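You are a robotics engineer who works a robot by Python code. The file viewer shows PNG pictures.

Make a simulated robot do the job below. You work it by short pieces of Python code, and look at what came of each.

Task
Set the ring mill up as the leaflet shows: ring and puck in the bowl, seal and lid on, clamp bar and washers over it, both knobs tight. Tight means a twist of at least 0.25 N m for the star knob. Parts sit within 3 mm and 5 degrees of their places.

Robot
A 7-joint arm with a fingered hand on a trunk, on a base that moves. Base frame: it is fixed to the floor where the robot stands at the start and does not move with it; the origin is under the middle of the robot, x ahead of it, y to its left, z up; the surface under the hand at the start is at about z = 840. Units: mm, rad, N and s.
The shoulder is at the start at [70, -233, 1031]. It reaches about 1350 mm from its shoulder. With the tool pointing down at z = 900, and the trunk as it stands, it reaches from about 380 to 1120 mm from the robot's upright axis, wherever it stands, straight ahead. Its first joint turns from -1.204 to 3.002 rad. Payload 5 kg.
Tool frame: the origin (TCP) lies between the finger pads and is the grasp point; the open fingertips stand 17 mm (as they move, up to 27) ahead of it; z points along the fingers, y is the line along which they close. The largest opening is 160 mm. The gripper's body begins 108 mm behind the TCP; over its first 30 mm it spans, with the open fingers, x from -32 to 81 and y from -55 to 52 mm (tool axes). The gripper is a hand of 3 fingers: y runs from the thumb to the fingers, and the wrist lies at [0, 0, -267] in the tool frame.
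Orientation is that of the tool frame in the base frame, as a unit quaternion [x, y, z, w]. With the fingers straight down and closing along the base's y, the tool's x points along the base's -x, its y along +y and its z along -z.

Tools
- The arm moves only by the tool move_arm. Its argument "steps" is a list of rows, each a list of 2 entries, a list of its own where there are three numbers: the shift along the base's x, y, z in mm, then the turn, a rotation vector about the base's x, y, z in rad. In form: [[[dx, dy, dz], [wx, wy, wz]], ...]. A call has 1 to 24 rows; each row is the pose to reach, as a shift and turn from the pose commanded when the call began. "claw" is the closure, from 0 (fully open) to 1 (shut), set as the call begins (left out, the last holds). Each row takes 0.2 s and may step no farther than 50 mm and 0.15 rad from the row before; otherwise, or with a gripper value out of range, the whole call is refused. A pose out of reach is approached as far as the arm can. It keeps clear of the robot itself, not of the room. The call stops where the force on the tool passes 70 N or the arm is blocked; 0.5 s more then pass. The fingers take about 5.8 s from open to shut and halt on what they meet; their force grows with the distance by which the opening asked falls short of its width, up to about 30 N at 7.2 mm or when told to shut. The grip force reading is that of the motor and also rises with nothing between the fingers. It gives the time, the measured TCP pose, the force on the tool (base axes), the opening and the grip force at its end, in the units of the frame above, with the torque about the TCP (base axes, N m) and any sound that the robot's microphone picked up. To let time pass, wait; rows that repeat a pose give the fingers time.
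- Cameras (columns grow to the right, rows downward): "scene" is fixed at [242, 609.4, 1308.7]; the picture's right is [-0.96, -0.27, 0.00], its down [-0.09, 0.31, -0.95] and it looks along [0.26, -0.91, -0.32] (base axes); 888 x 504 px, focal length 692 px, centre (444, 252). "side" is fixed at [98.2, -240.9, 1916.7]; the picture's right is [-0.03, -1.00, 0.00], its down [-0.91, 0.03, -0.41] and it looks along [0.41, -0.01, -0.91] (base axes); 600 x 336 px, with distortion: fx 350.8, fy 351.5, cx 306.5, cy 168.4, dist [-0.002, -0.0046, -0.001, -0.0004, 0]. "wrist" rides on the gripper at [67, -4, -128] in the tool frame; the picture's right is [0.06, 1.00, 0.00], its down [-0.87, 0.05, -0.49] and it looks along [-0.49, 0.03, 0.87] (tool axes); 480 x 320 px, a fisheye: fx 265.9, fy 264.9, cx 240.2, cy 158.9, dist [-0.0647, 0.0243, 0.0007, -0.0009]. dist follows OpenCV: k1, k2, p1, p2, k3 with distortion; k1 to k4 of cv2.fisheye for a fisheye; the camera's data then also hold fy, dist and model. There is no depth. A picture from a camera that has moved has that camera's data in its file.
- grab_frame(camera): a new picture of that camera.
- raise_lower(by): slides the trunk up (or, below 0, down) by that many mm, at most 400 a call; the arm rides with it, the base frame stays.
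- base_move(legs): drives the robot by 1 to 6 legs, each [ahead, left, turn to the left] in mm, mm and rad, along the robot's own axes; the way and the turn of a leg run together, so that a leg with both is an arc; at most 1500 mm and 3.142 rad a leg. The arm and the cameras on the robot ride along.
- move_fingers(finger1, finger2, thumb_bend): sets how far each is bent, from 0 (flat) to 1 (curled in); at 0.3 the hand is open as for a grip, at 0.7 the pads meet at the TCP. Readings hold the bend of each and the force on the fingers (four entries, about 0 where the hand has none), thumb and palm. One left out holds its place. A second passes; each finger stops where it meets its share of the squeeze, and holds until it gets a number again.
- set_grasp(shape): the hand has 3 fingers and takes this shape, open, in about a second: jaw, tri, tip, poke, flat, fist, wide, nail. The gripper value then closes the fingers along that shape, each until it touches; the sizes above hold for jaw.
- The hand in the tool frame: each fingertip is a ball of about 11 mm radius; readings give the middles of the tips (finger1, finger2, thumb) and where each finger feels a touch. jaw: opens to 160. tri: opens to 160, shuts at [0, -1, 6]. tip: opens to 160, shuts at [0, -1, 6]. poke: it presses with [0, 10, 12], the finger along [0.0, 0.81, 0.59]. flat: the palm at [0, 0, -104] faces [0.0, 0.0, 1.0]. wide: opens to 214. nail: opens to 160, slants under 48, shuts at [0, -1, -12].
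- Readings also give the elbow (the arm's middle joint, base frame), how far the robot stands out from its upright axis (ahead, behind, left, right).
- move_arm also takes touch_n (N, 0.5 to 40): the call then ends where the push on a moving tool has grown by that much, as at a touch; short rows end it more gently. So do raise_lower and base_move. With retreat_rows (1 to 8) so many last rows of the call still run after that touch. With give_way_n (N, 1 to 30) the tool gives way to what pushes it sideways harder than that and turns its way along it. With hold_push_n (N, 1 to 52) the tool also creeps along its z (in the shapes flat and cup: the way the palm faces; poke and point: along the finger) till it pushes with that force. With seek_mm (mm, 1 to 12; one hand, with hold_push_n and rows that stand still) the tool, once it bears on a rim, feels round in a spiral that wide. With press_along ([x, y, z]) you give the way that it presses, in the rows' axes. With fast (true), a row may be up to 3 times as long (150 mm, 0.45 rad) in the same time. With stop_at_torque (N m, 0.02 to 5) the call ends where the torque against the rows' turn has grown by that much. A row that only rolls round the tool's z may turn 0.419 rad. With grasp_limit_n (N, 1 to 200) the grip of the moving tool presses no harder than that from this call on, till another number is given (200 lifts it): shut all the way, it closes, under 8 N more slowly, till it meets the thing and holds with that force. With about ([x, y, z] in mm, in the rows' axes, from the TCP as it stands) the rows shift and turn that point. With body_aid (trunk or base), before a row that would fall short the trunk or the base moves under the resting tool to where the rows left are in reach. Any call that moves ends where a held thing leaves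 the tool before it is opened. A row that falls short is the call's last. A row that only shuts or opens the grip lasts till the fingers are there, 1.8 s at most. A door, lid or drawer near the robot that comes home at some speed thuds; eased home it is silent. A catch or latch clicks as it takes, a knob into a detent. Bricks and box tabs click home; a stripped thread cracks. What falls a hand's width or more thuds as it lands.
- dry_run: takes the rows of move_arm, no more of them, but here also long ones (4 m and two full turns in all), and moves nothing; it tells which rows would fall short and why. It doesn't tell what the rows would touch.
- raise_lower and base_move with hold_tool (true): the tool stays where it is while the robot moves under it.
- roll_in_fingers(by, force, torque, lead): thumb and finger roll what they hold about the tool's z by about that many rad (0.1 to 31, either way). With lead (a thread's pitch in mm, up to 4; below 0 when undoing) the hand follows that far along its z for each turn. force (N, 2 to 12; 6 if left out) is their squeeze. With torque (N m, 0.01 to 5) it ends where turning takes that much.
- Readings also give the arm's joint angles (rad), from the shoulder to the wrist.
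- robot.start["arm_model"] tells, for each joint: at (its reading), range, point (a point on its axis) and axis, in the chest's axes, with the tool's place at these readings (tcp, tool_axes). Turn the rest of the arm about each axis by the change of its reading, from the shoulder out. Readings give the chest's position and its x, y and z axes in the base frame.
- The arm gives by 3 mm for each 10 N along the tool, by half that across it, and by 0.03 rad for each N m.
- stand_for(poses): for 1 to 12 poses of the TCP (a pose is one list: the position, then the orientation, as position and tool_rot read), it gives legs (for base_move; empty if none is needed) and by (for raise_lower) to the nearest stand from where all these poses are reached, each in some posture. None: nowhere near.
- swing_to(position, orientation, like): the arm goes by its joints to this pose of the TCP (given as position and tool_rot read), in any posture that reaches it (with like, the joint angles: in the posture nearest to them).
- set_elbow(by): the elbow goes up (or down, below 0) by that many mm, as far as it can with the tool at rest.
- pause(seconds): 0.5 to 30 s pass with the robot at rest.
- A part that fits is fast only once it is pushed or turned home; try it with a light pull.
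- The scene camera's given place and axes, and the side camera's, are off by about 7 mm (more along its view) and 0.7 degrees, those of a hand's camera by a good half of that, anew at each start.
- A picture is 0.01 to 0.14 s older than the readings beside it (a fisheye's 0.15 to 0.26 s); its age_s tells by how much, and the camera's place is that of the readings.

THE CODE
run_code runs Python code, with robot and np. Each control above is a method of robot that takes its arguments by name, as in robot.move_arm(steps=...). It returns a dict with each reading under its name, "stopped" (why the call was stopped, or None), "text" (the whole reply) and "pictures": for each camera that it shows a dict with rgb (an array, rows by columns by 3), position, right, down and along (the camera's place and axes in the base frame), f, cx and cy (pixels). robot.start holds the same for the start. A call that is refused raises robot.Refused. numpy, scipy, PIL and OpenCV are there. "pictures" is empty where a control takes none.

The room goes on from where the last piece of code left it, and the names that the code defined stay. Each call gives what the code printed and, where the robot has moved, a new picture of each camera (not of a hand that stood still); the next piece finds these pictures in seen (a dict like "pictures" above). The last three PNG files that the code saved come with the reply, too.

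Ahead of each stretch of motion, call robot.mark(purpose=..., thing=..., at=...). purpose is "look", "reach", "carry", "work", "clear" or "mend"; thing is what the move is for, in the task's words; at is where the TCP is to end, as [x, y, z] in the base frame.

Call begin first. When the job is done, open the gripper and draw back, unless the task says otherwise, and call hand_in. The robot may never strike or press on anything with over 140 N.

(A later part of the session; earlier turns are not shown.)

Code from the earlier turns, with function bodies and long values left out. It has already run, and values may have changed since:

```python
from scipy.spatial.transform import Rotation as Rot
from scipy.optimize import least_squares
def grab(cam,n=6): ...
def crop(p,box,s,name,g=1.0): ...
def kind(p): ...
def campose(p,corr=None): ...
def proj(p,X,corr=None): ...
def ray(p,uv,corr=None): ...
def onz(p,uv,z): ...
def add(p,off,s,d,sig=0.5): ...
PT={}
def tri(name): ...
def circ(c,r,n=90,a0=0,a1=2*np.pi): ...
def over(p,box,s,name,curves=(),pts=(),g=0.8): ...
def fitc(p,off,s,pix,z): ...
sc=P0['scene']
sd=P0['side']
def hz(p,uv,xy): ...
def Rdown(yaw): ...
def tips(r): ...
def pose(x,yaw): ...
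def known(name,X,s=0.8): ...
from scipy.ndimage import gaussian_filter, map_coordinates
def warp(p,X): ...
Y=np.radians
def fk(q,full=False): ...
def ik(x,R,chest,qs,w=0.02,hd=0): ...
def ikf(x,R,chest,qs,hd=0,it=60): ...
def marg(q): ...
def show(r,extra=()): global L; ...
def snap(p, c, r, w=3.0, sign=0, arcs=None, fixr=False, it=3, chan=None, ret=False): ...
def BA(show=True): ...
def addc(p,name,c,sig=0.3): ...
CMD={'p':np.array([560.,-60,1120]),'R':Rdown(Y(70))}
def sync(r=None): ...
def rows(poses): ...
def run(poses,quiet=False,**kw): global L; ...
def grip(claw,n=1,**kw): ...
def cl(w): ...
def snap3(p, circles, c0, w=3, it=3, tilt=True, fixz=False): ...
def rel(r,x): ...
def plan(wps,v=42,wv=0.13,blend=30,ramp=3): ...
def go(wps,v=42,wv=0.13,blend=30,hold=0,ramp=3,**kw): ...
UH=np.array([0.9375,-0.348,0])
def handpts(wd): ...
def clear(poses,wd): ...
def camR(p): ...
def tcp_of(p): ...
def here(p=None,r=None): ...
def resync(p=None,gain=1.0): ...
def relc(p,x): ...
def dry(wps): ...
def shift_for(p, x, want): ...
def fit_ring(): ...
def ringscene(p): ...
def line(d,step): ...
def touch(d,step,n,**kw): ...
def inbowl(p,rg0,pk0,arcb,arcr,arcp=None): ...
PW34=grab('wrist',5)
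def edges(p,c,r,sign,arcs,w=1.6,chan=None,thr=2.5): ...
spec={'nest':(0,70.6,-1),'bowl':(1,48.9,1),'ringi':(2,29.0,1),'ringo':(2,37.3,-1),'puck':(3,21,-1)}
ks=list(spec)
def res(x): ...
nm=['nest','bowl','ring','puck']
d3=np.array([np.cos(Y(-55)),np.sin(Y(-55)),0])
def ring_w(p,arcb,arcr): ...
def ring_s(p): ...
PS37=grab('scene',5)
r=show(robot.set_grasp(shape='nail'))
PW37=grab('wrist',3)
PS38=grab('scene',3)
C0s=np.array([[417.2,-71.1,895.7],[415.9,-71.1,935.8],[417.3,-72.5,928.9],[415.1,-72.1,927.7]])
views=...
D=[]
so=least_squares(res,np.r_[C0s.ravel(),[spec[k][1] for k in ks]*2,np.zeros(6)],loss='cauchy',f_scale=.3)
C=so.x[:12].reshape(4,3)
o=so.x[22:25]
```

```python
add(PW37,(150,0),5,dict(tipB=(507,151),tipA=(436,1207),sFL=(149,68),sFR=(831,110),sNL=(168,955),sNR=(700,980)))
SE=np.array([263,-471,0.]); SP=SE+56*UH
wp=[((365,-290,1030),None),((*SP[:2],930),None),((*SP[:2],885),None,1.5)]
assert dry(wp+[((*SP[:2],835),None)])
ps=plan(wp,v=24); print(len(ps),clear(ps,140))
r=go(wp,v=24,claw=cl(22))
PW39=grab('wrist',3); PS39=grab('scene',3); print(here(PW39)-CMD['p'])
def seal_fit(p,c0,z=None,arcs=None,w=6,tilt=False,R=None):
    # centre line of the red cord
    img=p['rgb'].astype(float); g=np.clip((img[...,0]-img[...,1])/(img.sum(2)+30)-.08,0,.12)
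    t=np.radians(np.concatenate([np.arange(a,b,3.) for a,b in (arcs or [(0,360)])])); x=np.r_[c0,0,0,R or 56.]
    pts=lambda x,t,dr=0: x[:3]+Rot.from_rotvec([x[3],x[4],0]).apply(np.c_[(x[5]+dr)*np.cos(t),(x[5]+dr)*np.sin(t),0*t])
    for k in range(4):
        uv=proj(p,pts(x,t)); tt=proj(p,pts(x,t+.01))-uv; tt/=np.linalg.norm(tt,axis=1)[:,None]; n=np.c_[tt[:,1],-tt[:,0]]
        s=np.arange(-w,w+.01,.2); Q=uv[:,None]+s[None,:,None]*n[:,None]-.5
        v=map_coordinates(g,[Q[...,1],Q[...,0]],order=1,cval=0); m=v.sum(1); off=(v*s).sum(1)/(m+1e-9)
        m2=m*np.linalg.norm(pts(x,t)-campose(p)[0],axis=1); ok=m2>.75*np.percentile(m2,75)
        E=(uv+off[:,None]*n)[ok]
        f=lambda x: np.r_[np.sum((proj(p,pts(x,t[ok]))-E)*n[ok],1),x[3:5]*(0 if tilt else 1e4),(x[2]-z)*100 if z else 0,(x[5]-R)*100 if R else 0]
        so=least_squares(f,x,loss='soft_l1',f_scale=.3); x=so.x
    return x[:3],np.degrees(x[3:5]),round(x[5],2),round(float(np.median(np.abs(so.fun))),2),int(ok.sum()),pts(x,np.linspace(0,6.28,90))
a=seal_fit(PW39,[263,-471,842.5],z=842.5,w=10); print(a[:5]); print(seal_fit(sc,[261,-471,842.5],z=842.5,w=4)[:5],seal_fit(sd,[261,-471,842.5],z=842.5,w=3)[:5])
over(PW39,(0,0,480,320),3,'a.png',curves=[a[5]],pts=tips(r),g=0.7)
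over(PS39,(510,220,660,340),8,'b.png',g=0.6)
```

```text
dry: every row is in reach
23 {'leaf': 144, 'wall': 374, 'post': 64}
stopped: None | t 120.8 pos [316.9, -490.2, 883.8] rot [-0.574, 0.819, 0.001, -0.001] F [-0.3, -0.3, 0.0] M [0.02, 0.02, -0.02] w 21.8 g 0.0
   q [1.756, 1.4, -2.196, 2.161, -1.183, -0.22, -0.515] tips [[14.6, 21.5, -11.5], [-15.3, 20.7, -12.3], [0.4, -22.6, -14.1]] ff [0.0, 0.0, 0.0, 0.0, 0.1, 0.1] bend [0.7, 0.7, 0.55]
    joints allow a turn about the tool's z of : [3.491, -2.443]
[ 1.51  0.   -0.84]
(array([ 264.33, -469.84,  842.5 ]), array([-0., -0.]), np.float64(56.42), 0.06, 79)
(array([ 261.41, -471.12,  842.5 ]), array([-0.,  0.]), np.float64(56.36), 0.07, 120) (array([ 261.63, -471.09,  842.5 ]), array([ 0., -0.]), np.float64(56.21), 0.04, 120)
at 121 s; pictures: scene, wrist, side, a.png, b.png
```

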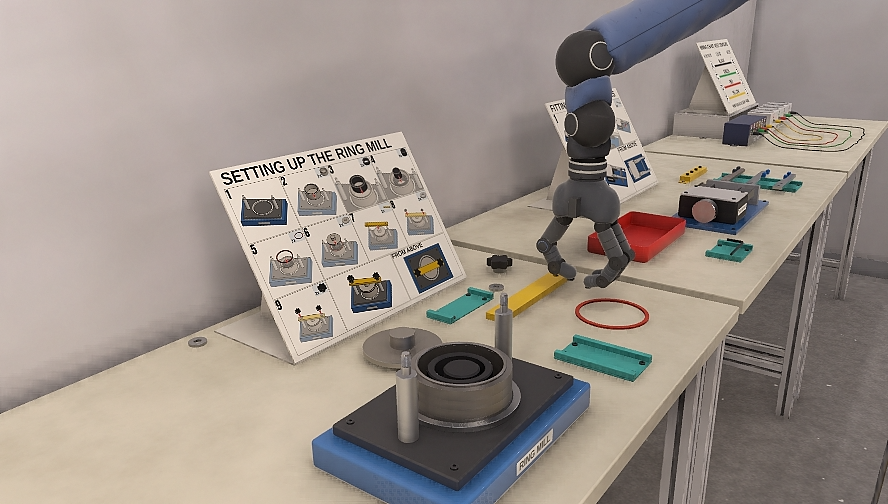

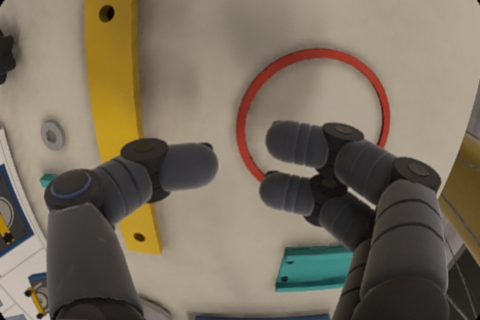

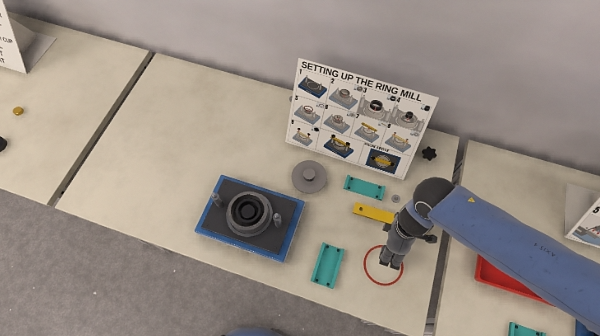

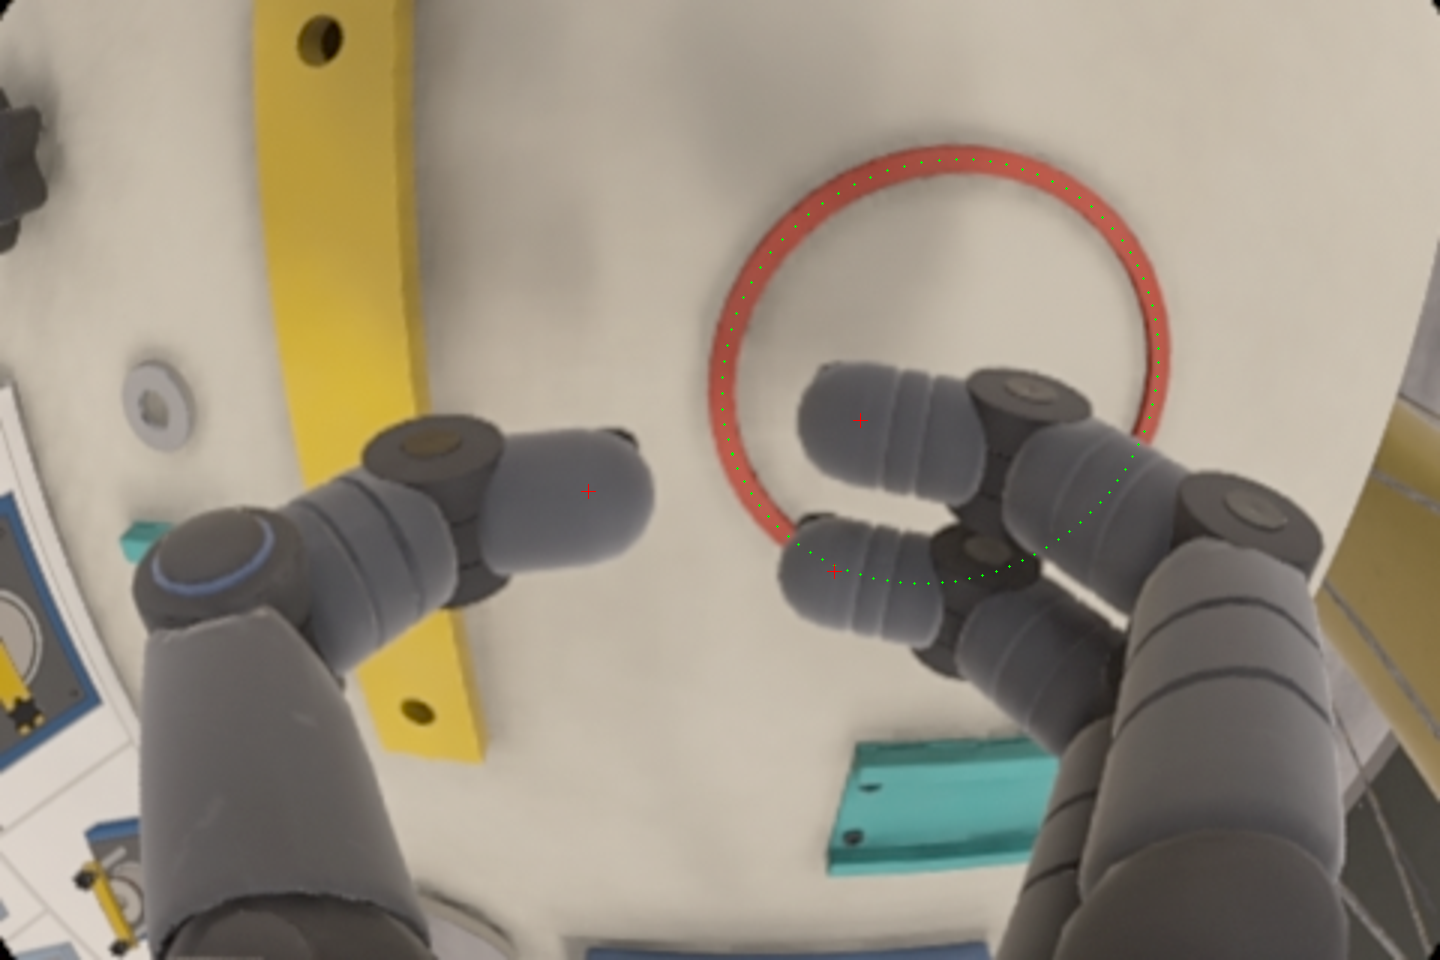

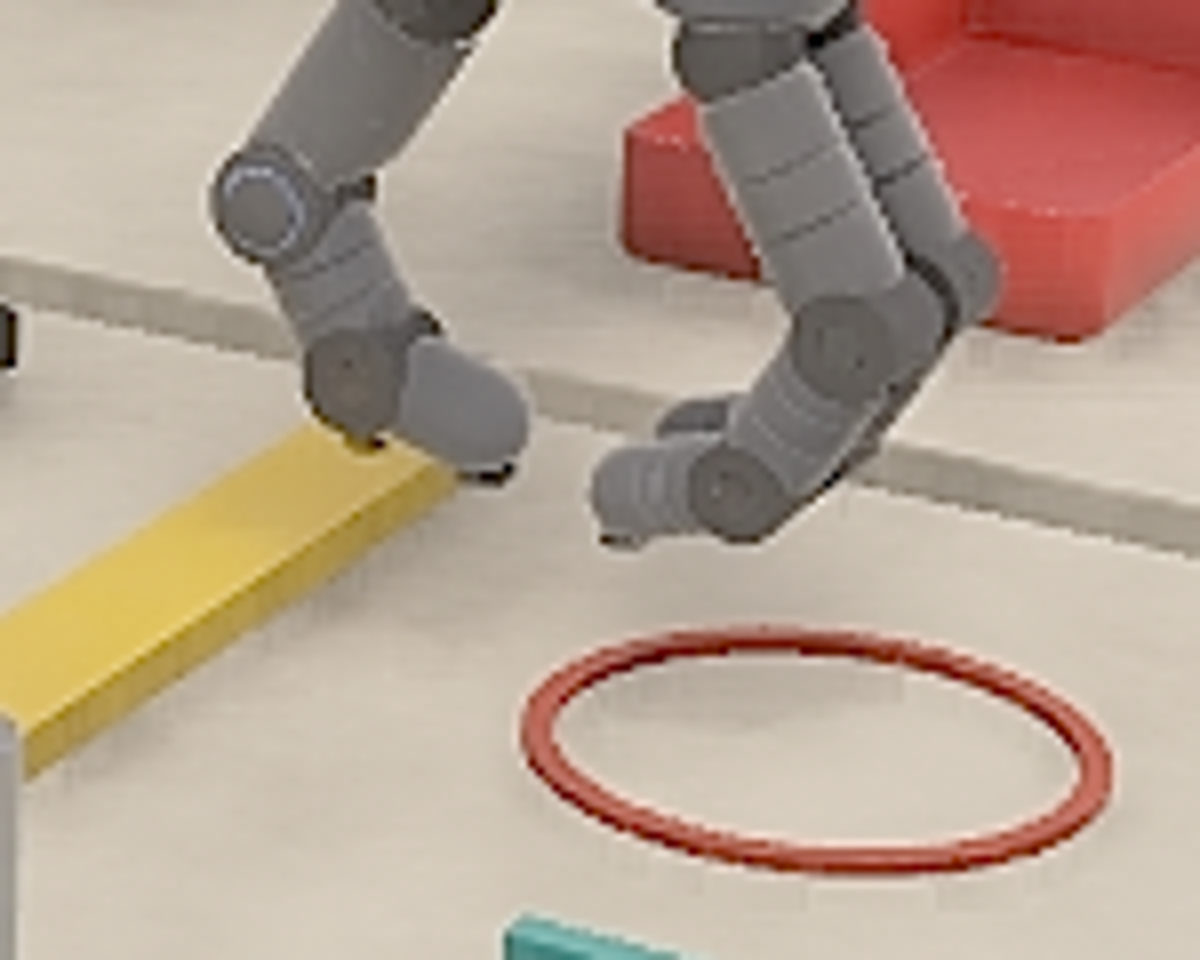

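```python
d=shift_for(PW39,a[0],[0.4,55.0,1.5]); print(d)
r=go([(CMD['p']+d*[1,1,.5],None),(CMD['p']+d,None,1.5)],v=16,blend=8,claw=cl(17))
r=touch([0,0,-9],1.5,3.0)
PW40=grab('wrist',3); a=seal_fit(PW40,a[0],w=12,R=56.35); print(a[:5],relc(PW40,a[0]),here(PW40))
over(PW40,(0,0,480,320),3,'a.png',curves=[a[5]],g=0.7)
```

```text
[ -1.03   2.31 -40.46]
stopped: None | t 122.2 pos [314.6, -489.7, 843.0] rot [-0.574, 0.819, 0.001, -0.001] F [0.2, -0.6, 0.1] M [-0.04, 0.0, -0.01] w 17.5 g 0.0
   q [1.604, 1.382, -2.122, 2.122, -1.117, -0.264, -0.543] tips [[15.4, 18.5, -12.3], [-15.3, 18.9, -12.3], [0.4, -20.0, -13.2]] ff [0.1, 0.0, 0.0, 0.0, 0.0, 0.0] bend [0.71, 0.71, 0.57]
    joints allow a turn about the tool's z of : [3.491, -2.443]
stopped: stopped in row 6: the force on the tool changed by as much as was asked; the commanded pose now lies on the row's line, as far along as the tool got | t 123.9 pos [314.6, -489.4, 838.5] rot [-0.574, 0.819, 0.0, -0.001] F [-0.9, -0.4, 1.6] M [0.02, 0.0, 0.0] w 16.6 g 0.0
   q [1.593, 1.377, -2.121, 2.119, -1.108, -0.267, -0.545] tips [[14.8, 18.7, -11.2], [-15.4, 19.1, -11.0], [0.4, -20.0, -13.2]] ff [0.2, 0.4, 0.0, 0.0, 0.4, 0.1] bend [0.71, 0.71, 0.57]
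    touch : [None, [-14.5, 19.1, -1.2], [0.2, -20.3, -1.7]]
    joints allow a turn about the tool's z of : [3.491, -2.443]
    stopped in row 6 : the force on the tool changed by as much as was asked; the commanded pose now lies on the row's line, as far along as the tool got
(array([ 264.2 , -471.1 ,  842.48]), array([-0.,  0.]), np.float64(56.35), 0.15, 89) [-0.33 54.27 -3.23] [ 314.81 -489.77  838.95]
at 124 s; pictures: scene, wrist, side, a.png
```

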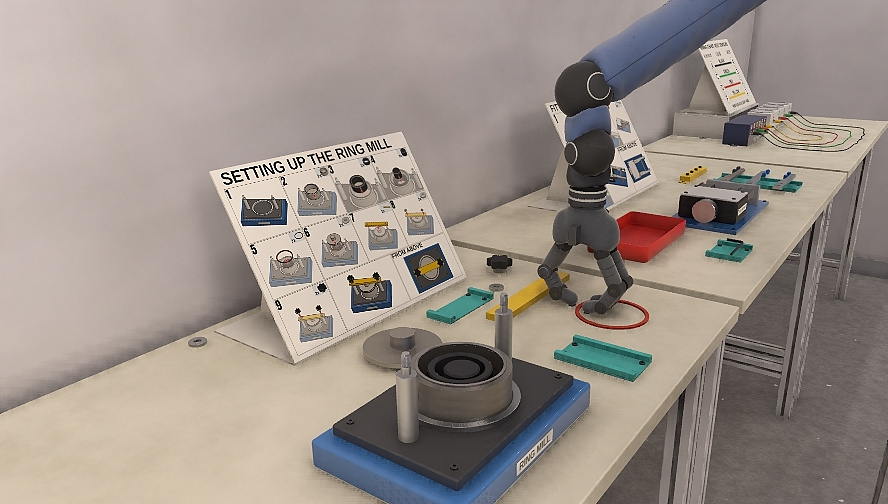

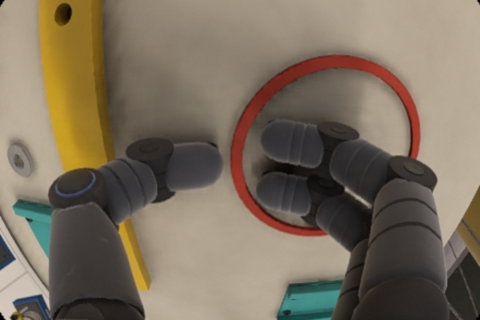

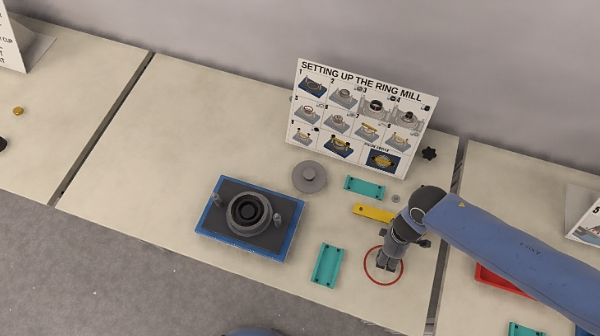

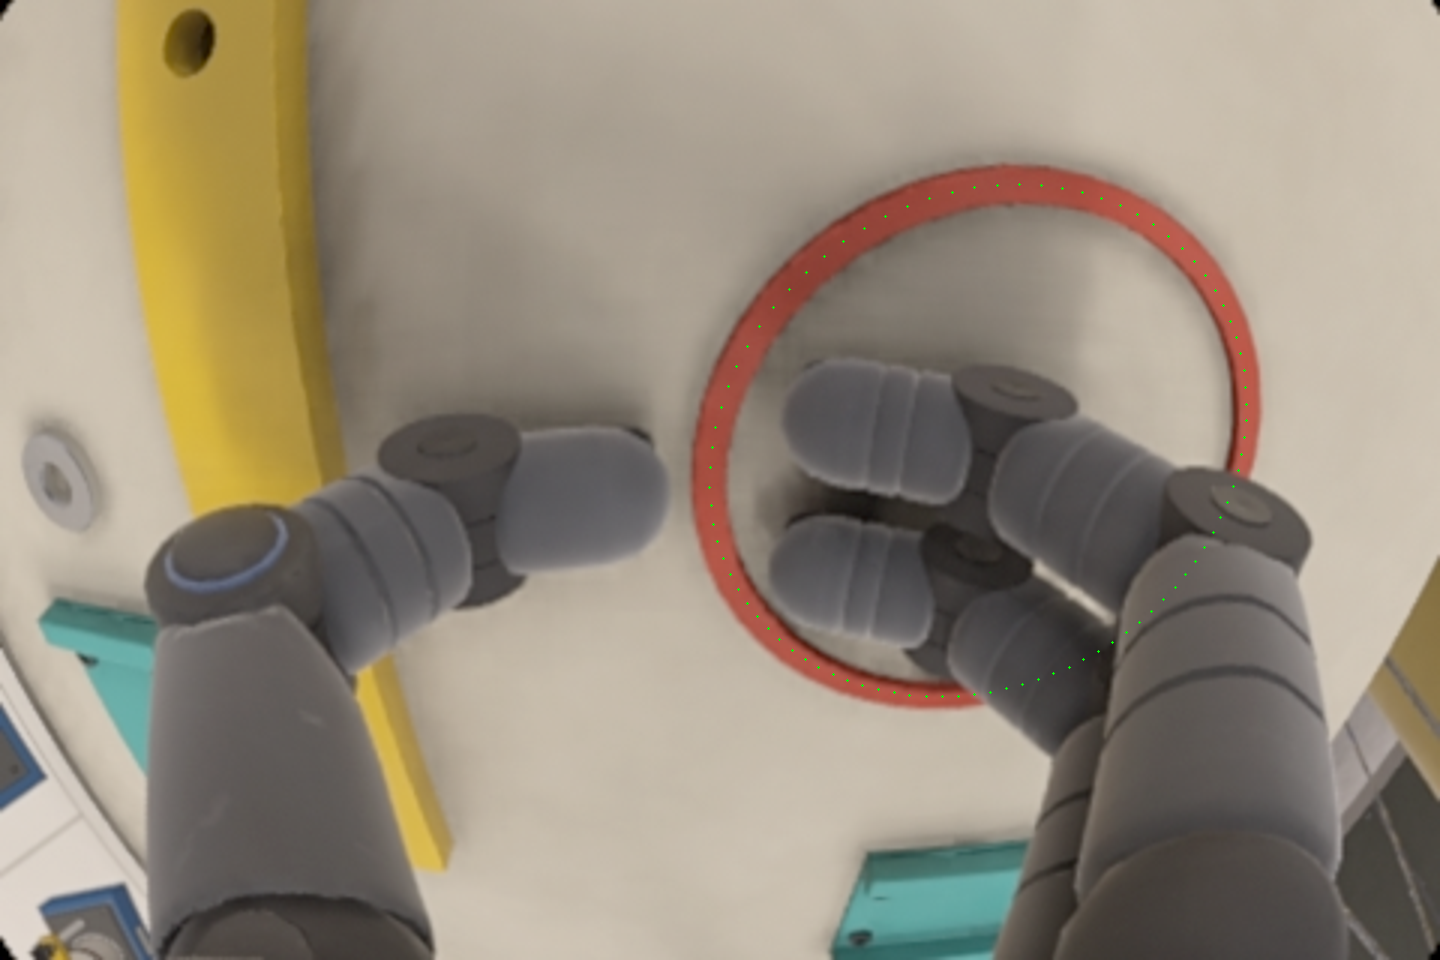

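```python
pxy=CMD['p'].copy()
r=grip(1.0,3,grasp_limit_n=5,hold_push_n=3)
CMD['p'][:2]=pxy[:2]
PW41=grab('wrist',3); a=seal_fit(PW41,a[0],w=14,R=56.35,tilt=True); print(a[:5],relc(PW41,a[0]))
over(PW41,(0,0,480,320),3,'a.png',curves=[a[5]],g=0.7)
robot.mark(purpose='carry',thing='seal',at=[468,-90,938])
r=run(line([0,0,24],8)+[(CMD['p']+[0,0,24],CMD['R'])])
PW42=grab('wrist',3); PS42=grab('scene',3)
crop(PS42,(510,240,660,350),8,'c.png',g=0.6)
a=seal_fit(PW42,a[0]+[0,0,23],w=16,R=56.35,tilt=True); print(a[:5],relc(PW42,a[0]))
over(PW42,(0,0,480,320),3,'b.png',curves=[a[5]],g=0.7)
```

```text
stopped: None | t 125.4 pos [315.7, -488.7, 838.3] rot [-0.574, 0.819, 0.0, -0.001] F [0.0, 0.1, 3.1] M [0.03, -0.04, 0.04] w 3.3 g 5.1
   q [1.592, 1.375, -2.121, 2.117, -1.107, -0.267, -0.546] tips [[15.8, 11.4, -10.8], [-15.0, 11.6, -12.8], [0.1, -14.3, -13.0]] ff [2.7, 2.9, 0.0, 0.0, 5.0, 0.0] bend [0.74, 0.74, 0.6]
    mean force : [-0.23, -0.12, 2.49]
    touch : [[19.9, 5.0, -1.8], [-21.0, 5.3, -1.9], [1.8, -7.8, -2.6]]
    joints allow a turn about the tool's z of : [3.491, -2.443]
(array([ 266.55, -469.75,  843.67]), array([-0.63,  0.39]), np.float64(56.35), 0.07, 76) [-0.22 53.09 -3.75]
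stopped: None | t 126.4 pos [314.3, -488.6, 860.8] rot [-0.573, 0.82, 0.0, -0.001] F [-0.3, 0.2, -0.1] M [-0.01, -0.01, 0.02] w 3.0 g 5.1
   q [1.616, 1.395, -2.094, 2.14, -1.157, -0.25, -0.531] tips [[15.8, 11.4, -10.8], [-15.7, 12.0, -11.1], [0.1, -14.3, -13.0]] ff [2.3, 2.1, 0.0, 0.0, 3.9, 0.0] bend [0.74, 0.74, 0.6]
    touch : [[20.5, 5.1, -1.5], [-21.4, 5.1, -1.9], [2.2, -5.7, -2.1]]
    joints allow a turn about the tool's z of : [3.491, -2.443]
(array([ 265.66, -470.49,  863.24]), array([-1.18, -0.17]), np.float64(56.35), 0.08, 76) [-0.43 53.09 -2.84]
at 126 s; pictures: scene, wrist, side, a.png, c.png, b.png
```

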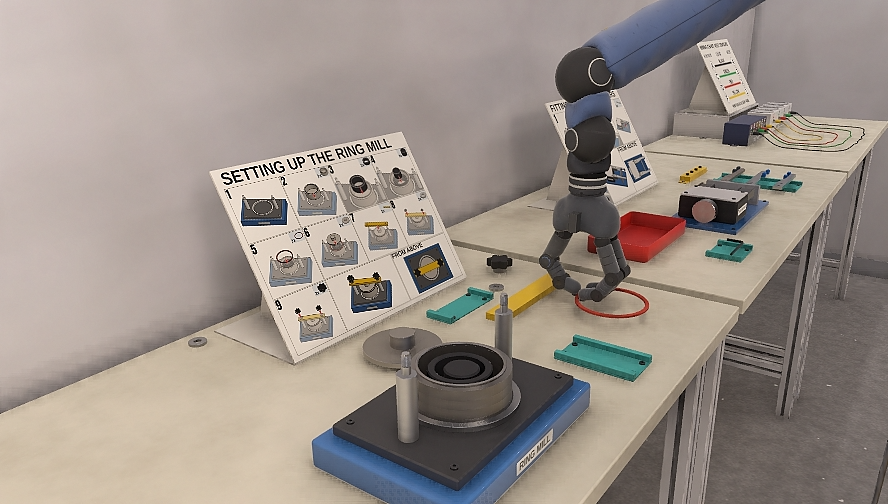

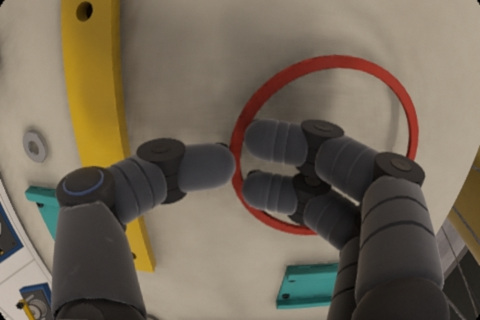

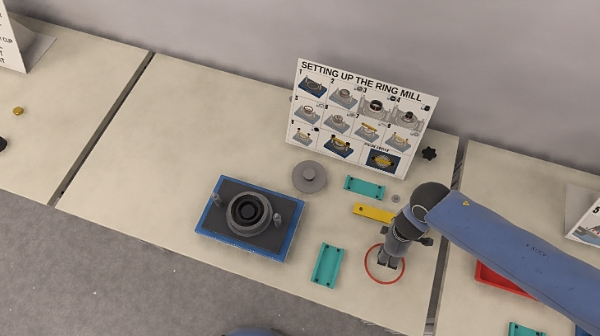

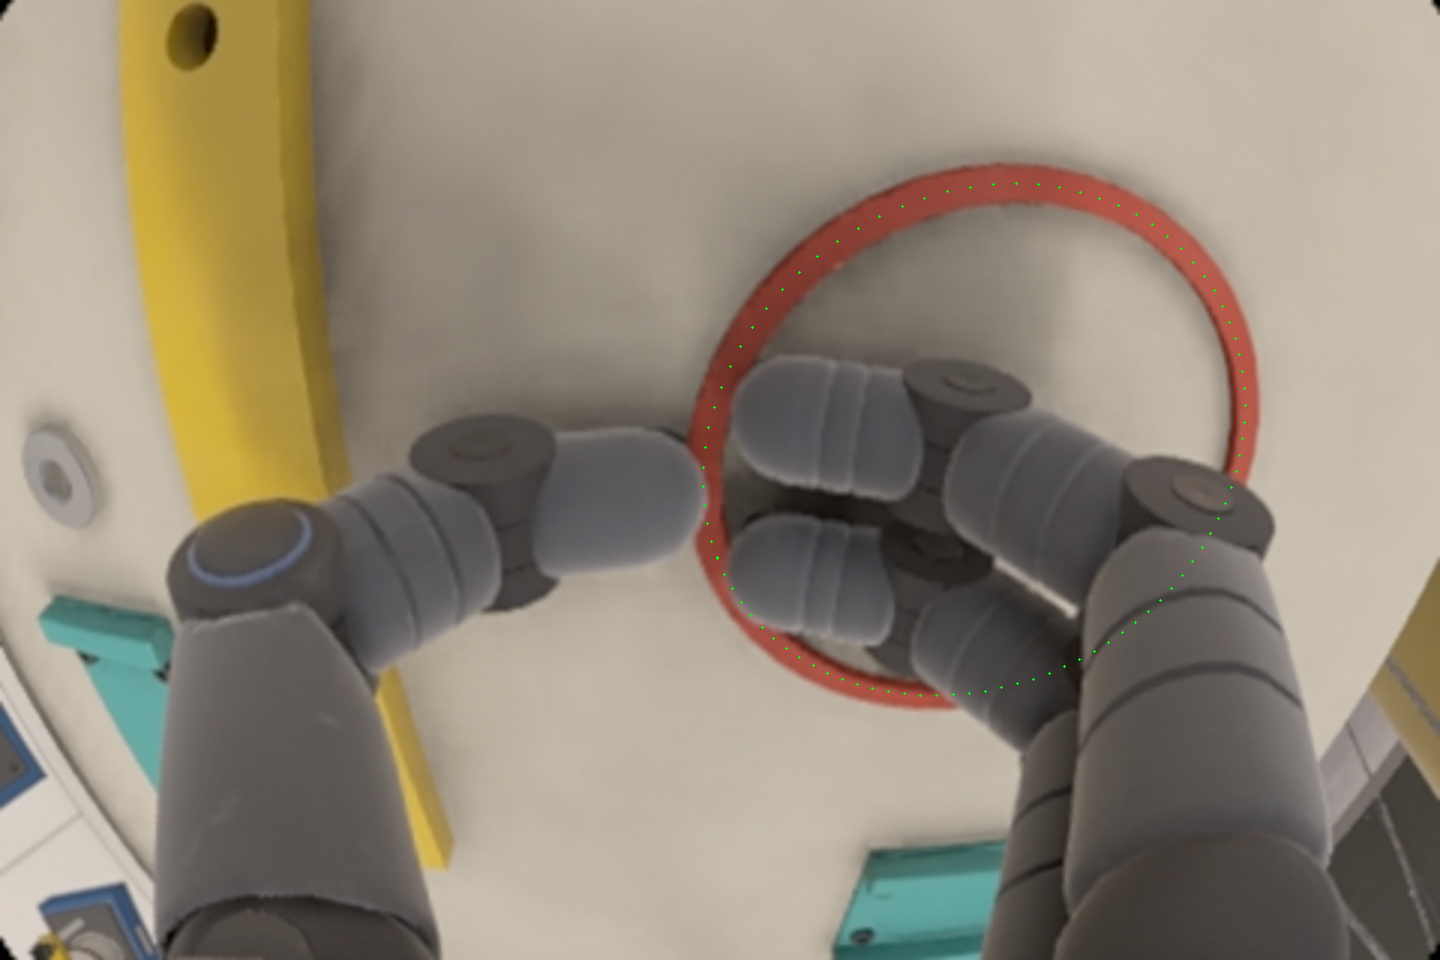

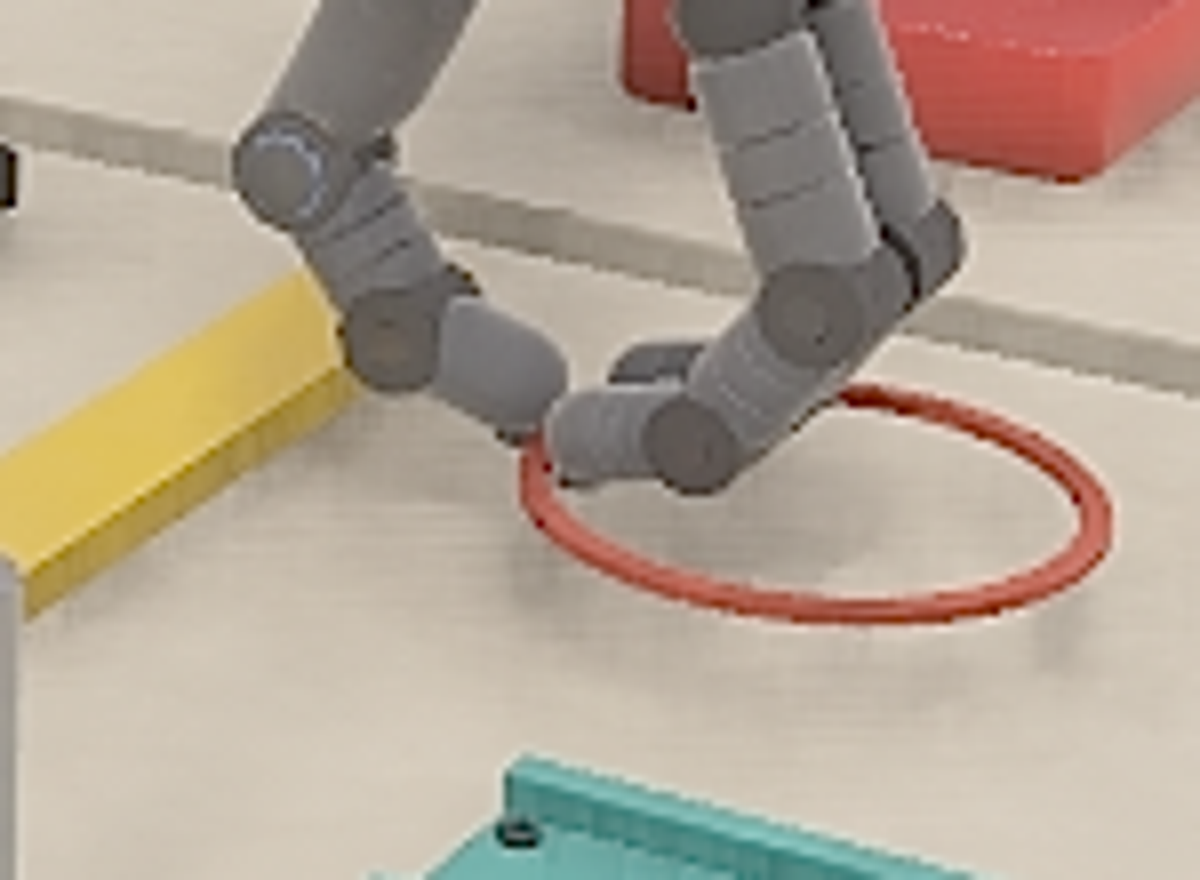

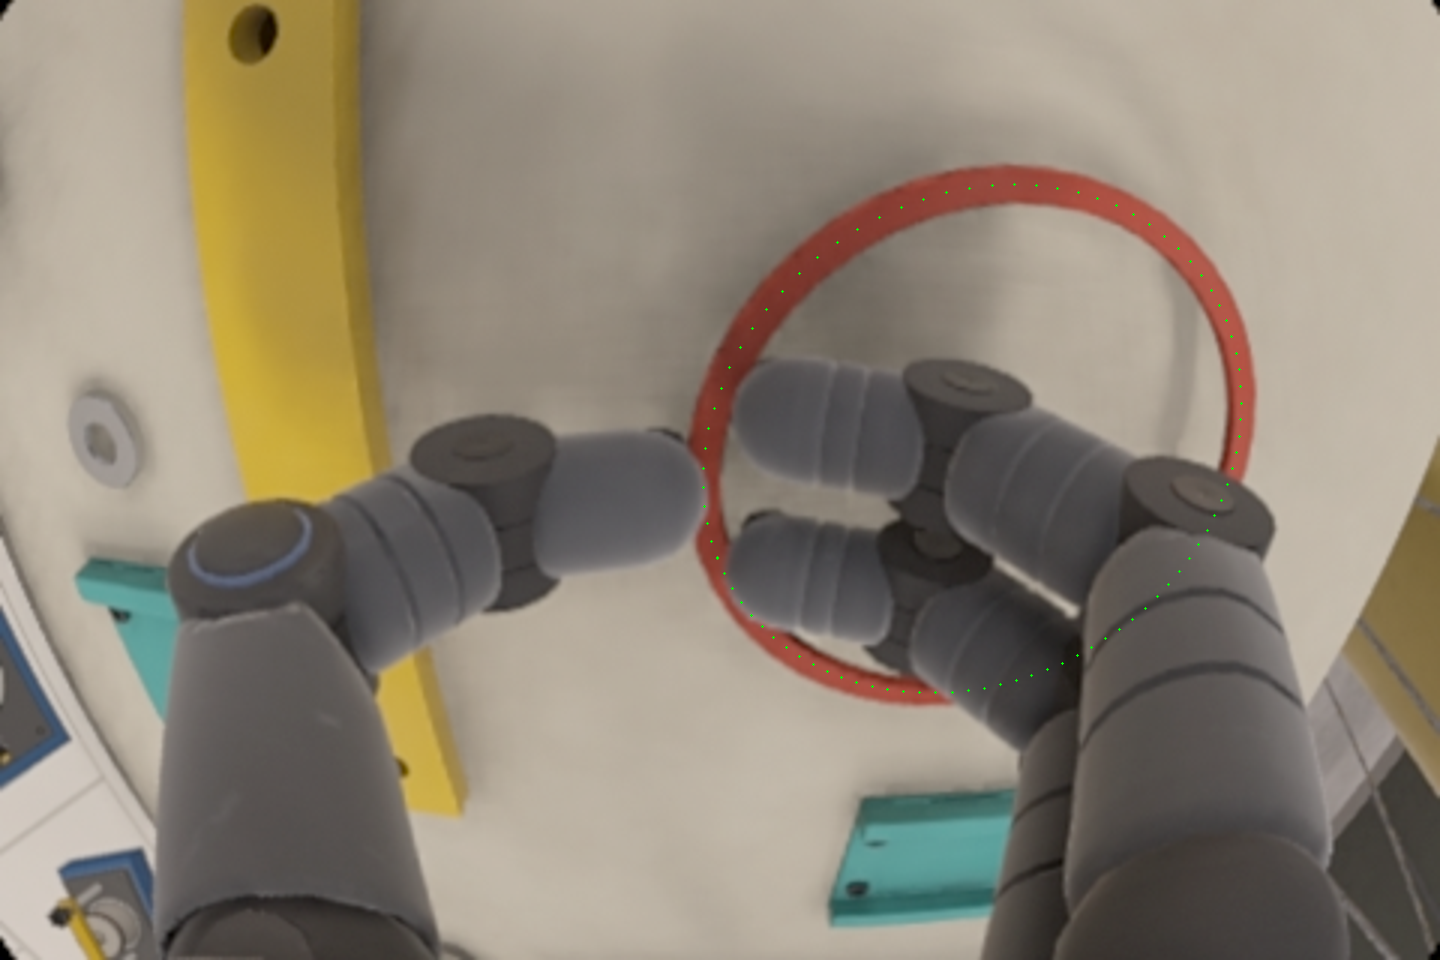

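```python
resync(PW42,0.6)
Tt=np.array([416.0,-71.4,0])-CMD['R'].apply([-0.4,53.1,0]); Tt[2]=0; print(Tt)
wp=[((325,-475,900),None,1.3),((420,-290,1025),None),(Tt+[0,0,1025],None),(Tt+[0,0,965],None),(Tt+[0,0,942],None,2.5)]
assert dry(wp)
r=go(wp,v=36,hold=2)
PW43=grab('wrist',3); PS43=grab('scene',4); h=here(PW43); print(h-CMD['p'])
t,R=tcp_of(PW43)
a=seal_fit(PW43,t+R.apply([-0.4,53.1,-2.8]),w=16,R=56.35,tilt=True); print(a[:5],relc(PW43,a[0]))
b=snap(PW43,[416,-71.4,935.7],49.2,w=4,sign=1,arcs=[(170,340)],fixr=True); print('bowl',b)
n_=snap(PW43,[415.1,-72.5,927.5],21.3,w=4,sign=-1,arcs=[(200,340)],fixr=True); print('puck',n_)
s_=seal_fit(PS43,a[0],w=6,R=56.35,tilt=True); print('scene',s_[:5]); print(seal_fit(PS43,a[0],z=a[0][2],w=6,R=56.35,tilt=True)[:5])
over(PW43,(160,0,480,320),4,'a.png',curves=[a[5],circ(b[0],49.2),circ(b[0]+[0,0,a[0][2]-935.7],56.35)],g=0.6)
over(PS43,(395,300,535,420),9,'b.png',curves=[circ([416,-71.4,a[0][2]],56.35)],g=0.6)
```

```text
resync [ 0.36 -0.73 -1.61]
[465.76 -89.94   0.  ]
dry: every row is in reach
stopped: None | t 130.9 pos [466.0, -90.6, 942.5] rot [-0.574, 0.819, 0.0, -0.001] F [-0.5, 0.6, 0.7] M [0.03, -0.04, 0.0] w 3.0 g 4.7
   q [1.719, 0.559, -2.019, 2.053, -1.187, -0.059, 0.232] tips [[15.8, 11.4, -10.8], [-15.7, 12.0, -11.1], [0.1, -14.3, -13.0]] ff [2.5, 2.0, 0.0, 0.0, 3.9, 0.0] bend [0.74, 0.74, 0.6]
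    mean force : [-0.19, -0.29, 0.33]
    touch : [[21.3, 4.2, -1.8], [-20.9, 3.5, -1.8], [2.5, -5.7, -3.0]]
    joints allow a turn about the tool's z of : [2.793, -3.316]
[ 0.72 -0.85  0.46]
(array([417.44, -72.  , 944.64]), array([-0.83, -0.29]), np.float64(56.35), 0.14, 75) [-0.73 53.03 -2.32]
bowl (array([417.3 , -71.37, 935.7 ]), 49.2, 0.17, 46)
puck (array([416.21, -72.37, 927.5 ]), 21.3, 0.06, 31)
scene (array([417.45, -76.11, 942.68]), array([-1.97, -1.18]), np.float64(56.35), 0.15, 71)
(array([416.65, -72.46, 944.64]), array([-1.72, -1.19]), np.float64(56.35), 0.16, 72)
at 131 s; pictures: scene, wrist, side, a.png, b.png
```

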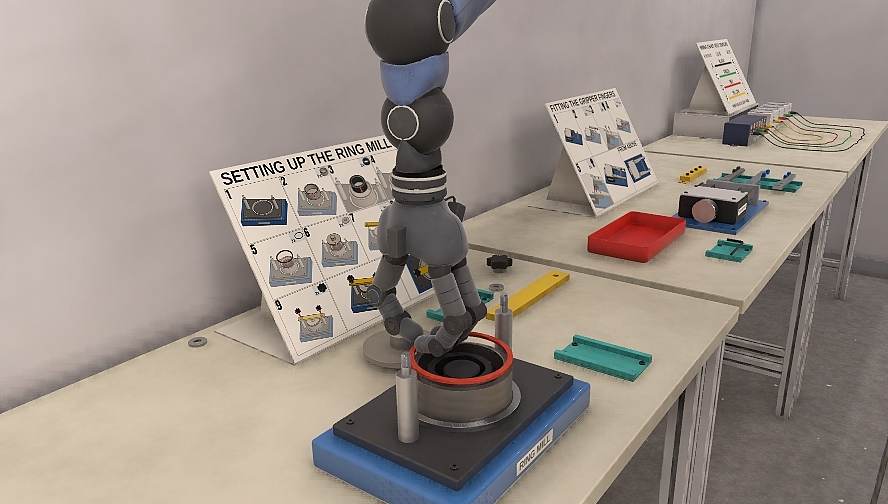

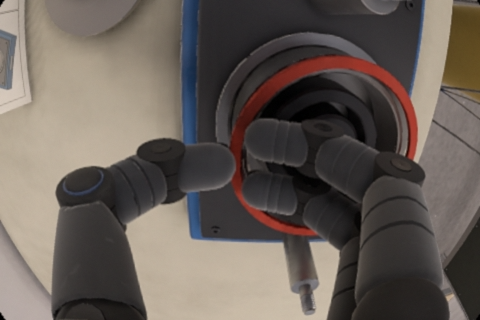

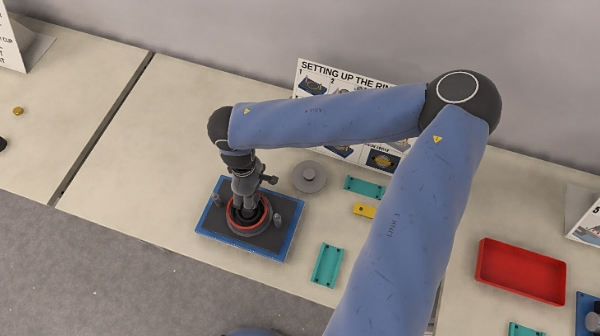

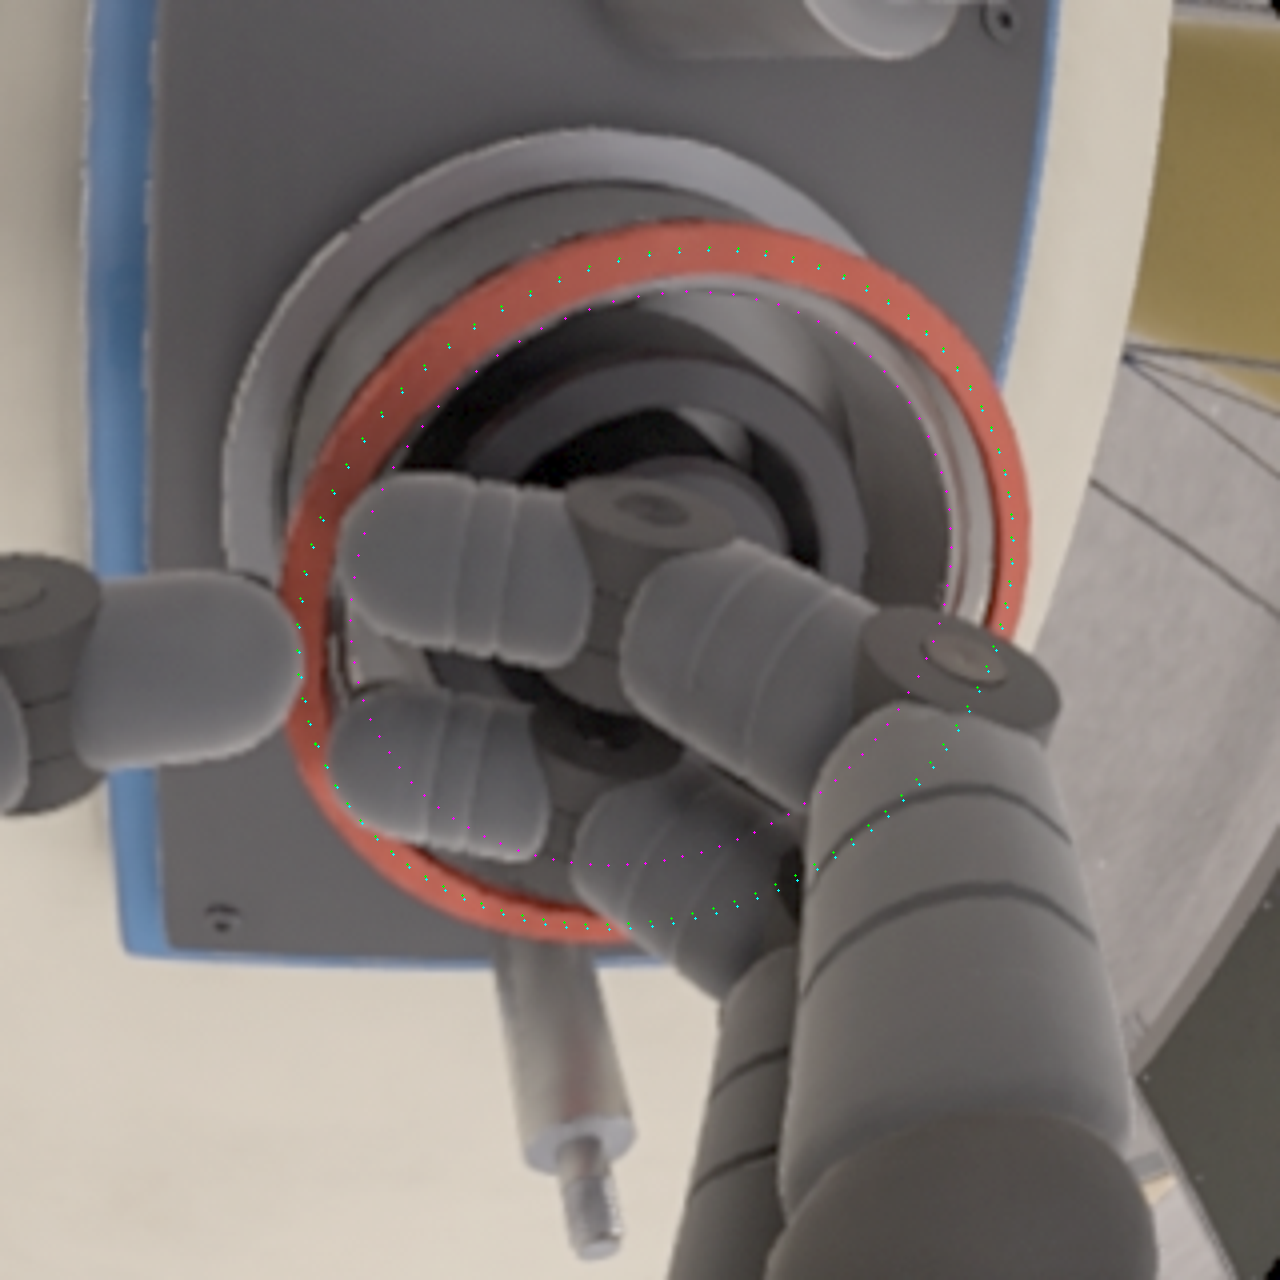

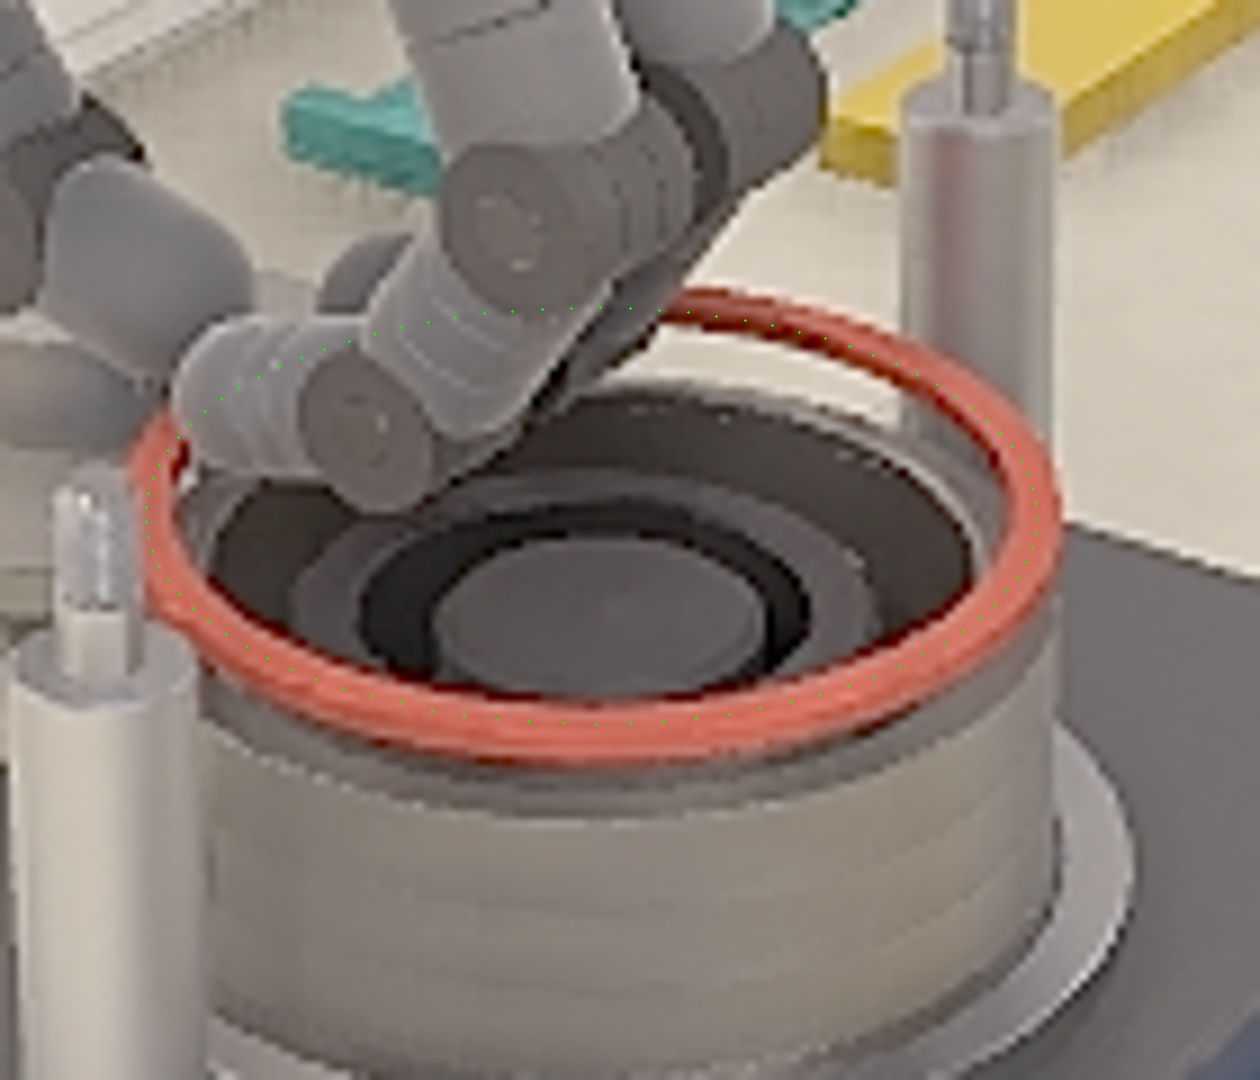

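```python
r=touch([-0.4,1.0,-8.0],1.6,2.0)
robot.mark(purpose='clear',thing='seal',at=[480,-95,1000])
r=grip(cl(15),2)
PW44=grab('wrist',3); PS44=grab('scene',4)
s_=seal_fit(PS44,[416,-71.4,935.3],w=6,R=56.35,tilt=True); print('scene',s_[:5])
a=seal_fit(PW44,[417,-71.4,935.3],w=16,R=56.35,tilt=True); print(a[:5])
over(PS44,(395,300,535,420),9,'b.png',curves=[circ([416,-71.4,935.3],56.35)],g=0.6)
crop(PW44,(160,0,480,320),3,'a.png',g=0.6)
```

```text
stopped: stopped in row 6: the force on the tool changed by as much as was asked; the commanded pose now lies on the row's line, as far along as the tool got | t 133.0 pos [465.4, -88.9, 936.1] rot [-0.574, 0.819, 0.0, -0.001] F [-0.6, 0.6, 1.1] M [-0.01, 0.0, 0.0] w 3.0 g 5.2
   q [1.709, 0.557, -2.023, 2.047, -1.183, -0.07, 0.229] tips [[15.8, 11.4, -10.8], [-15.0, 10.8, -11.8], [0.1, -14.3, -13.0]] ff [3.1, 3.1, 0.1, 0.1, 4.3, 0.1] bend [0.74, 0.74, 0.6]
    touch : [[21.2, 4.1, -1.7], [-19.7, 3.8, -1.9], [2.1, -5.8, -2.3]]
    joints allow a turn about the tool's z of : [2.793, -3.316]
    stopped in row 6 : the force on the tool changed by as much as was asked; the commanded pose now lies on the row's line, as far along as the tool got
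stopped: None | t 134.3 pos [465.4, -89.0, 935.8] rot [-0.574, 0.819, 0.0, -0.001] F [0.2, -0.2, -0.7] M [-0.03, -0.05, 0.01] w 13.2 g 0.0
   q [1.709, 0.557, -2.023, 2.047, -1.183, -0.07, 0.229] tips [[15.4, 17.8, -11.6], [-14.8, 17.5, -11.7], [-0.8, -19.2, -13.1]] ff [0.0, 0.1, 0.0, 0.0, 0.0, 0.1] bend [0.72, 0.72, 0.57]
    mean force : [0.05, 0.41, 0.45]
    joints allow a turn about the tool's z of : [2.793, -3.316]
scene (array([416.75, -75.06, 933.89]), array([-1.11, -0.02]), np.float64(56.35), 0.1, 72)
(array([416.7 , -70.56, 937.32]), array([0.49, 0.  ]), np.float64(56.35), 0.13, 82)
at 134 s; pictures: scene, wrist, side, b.png, a.png
```

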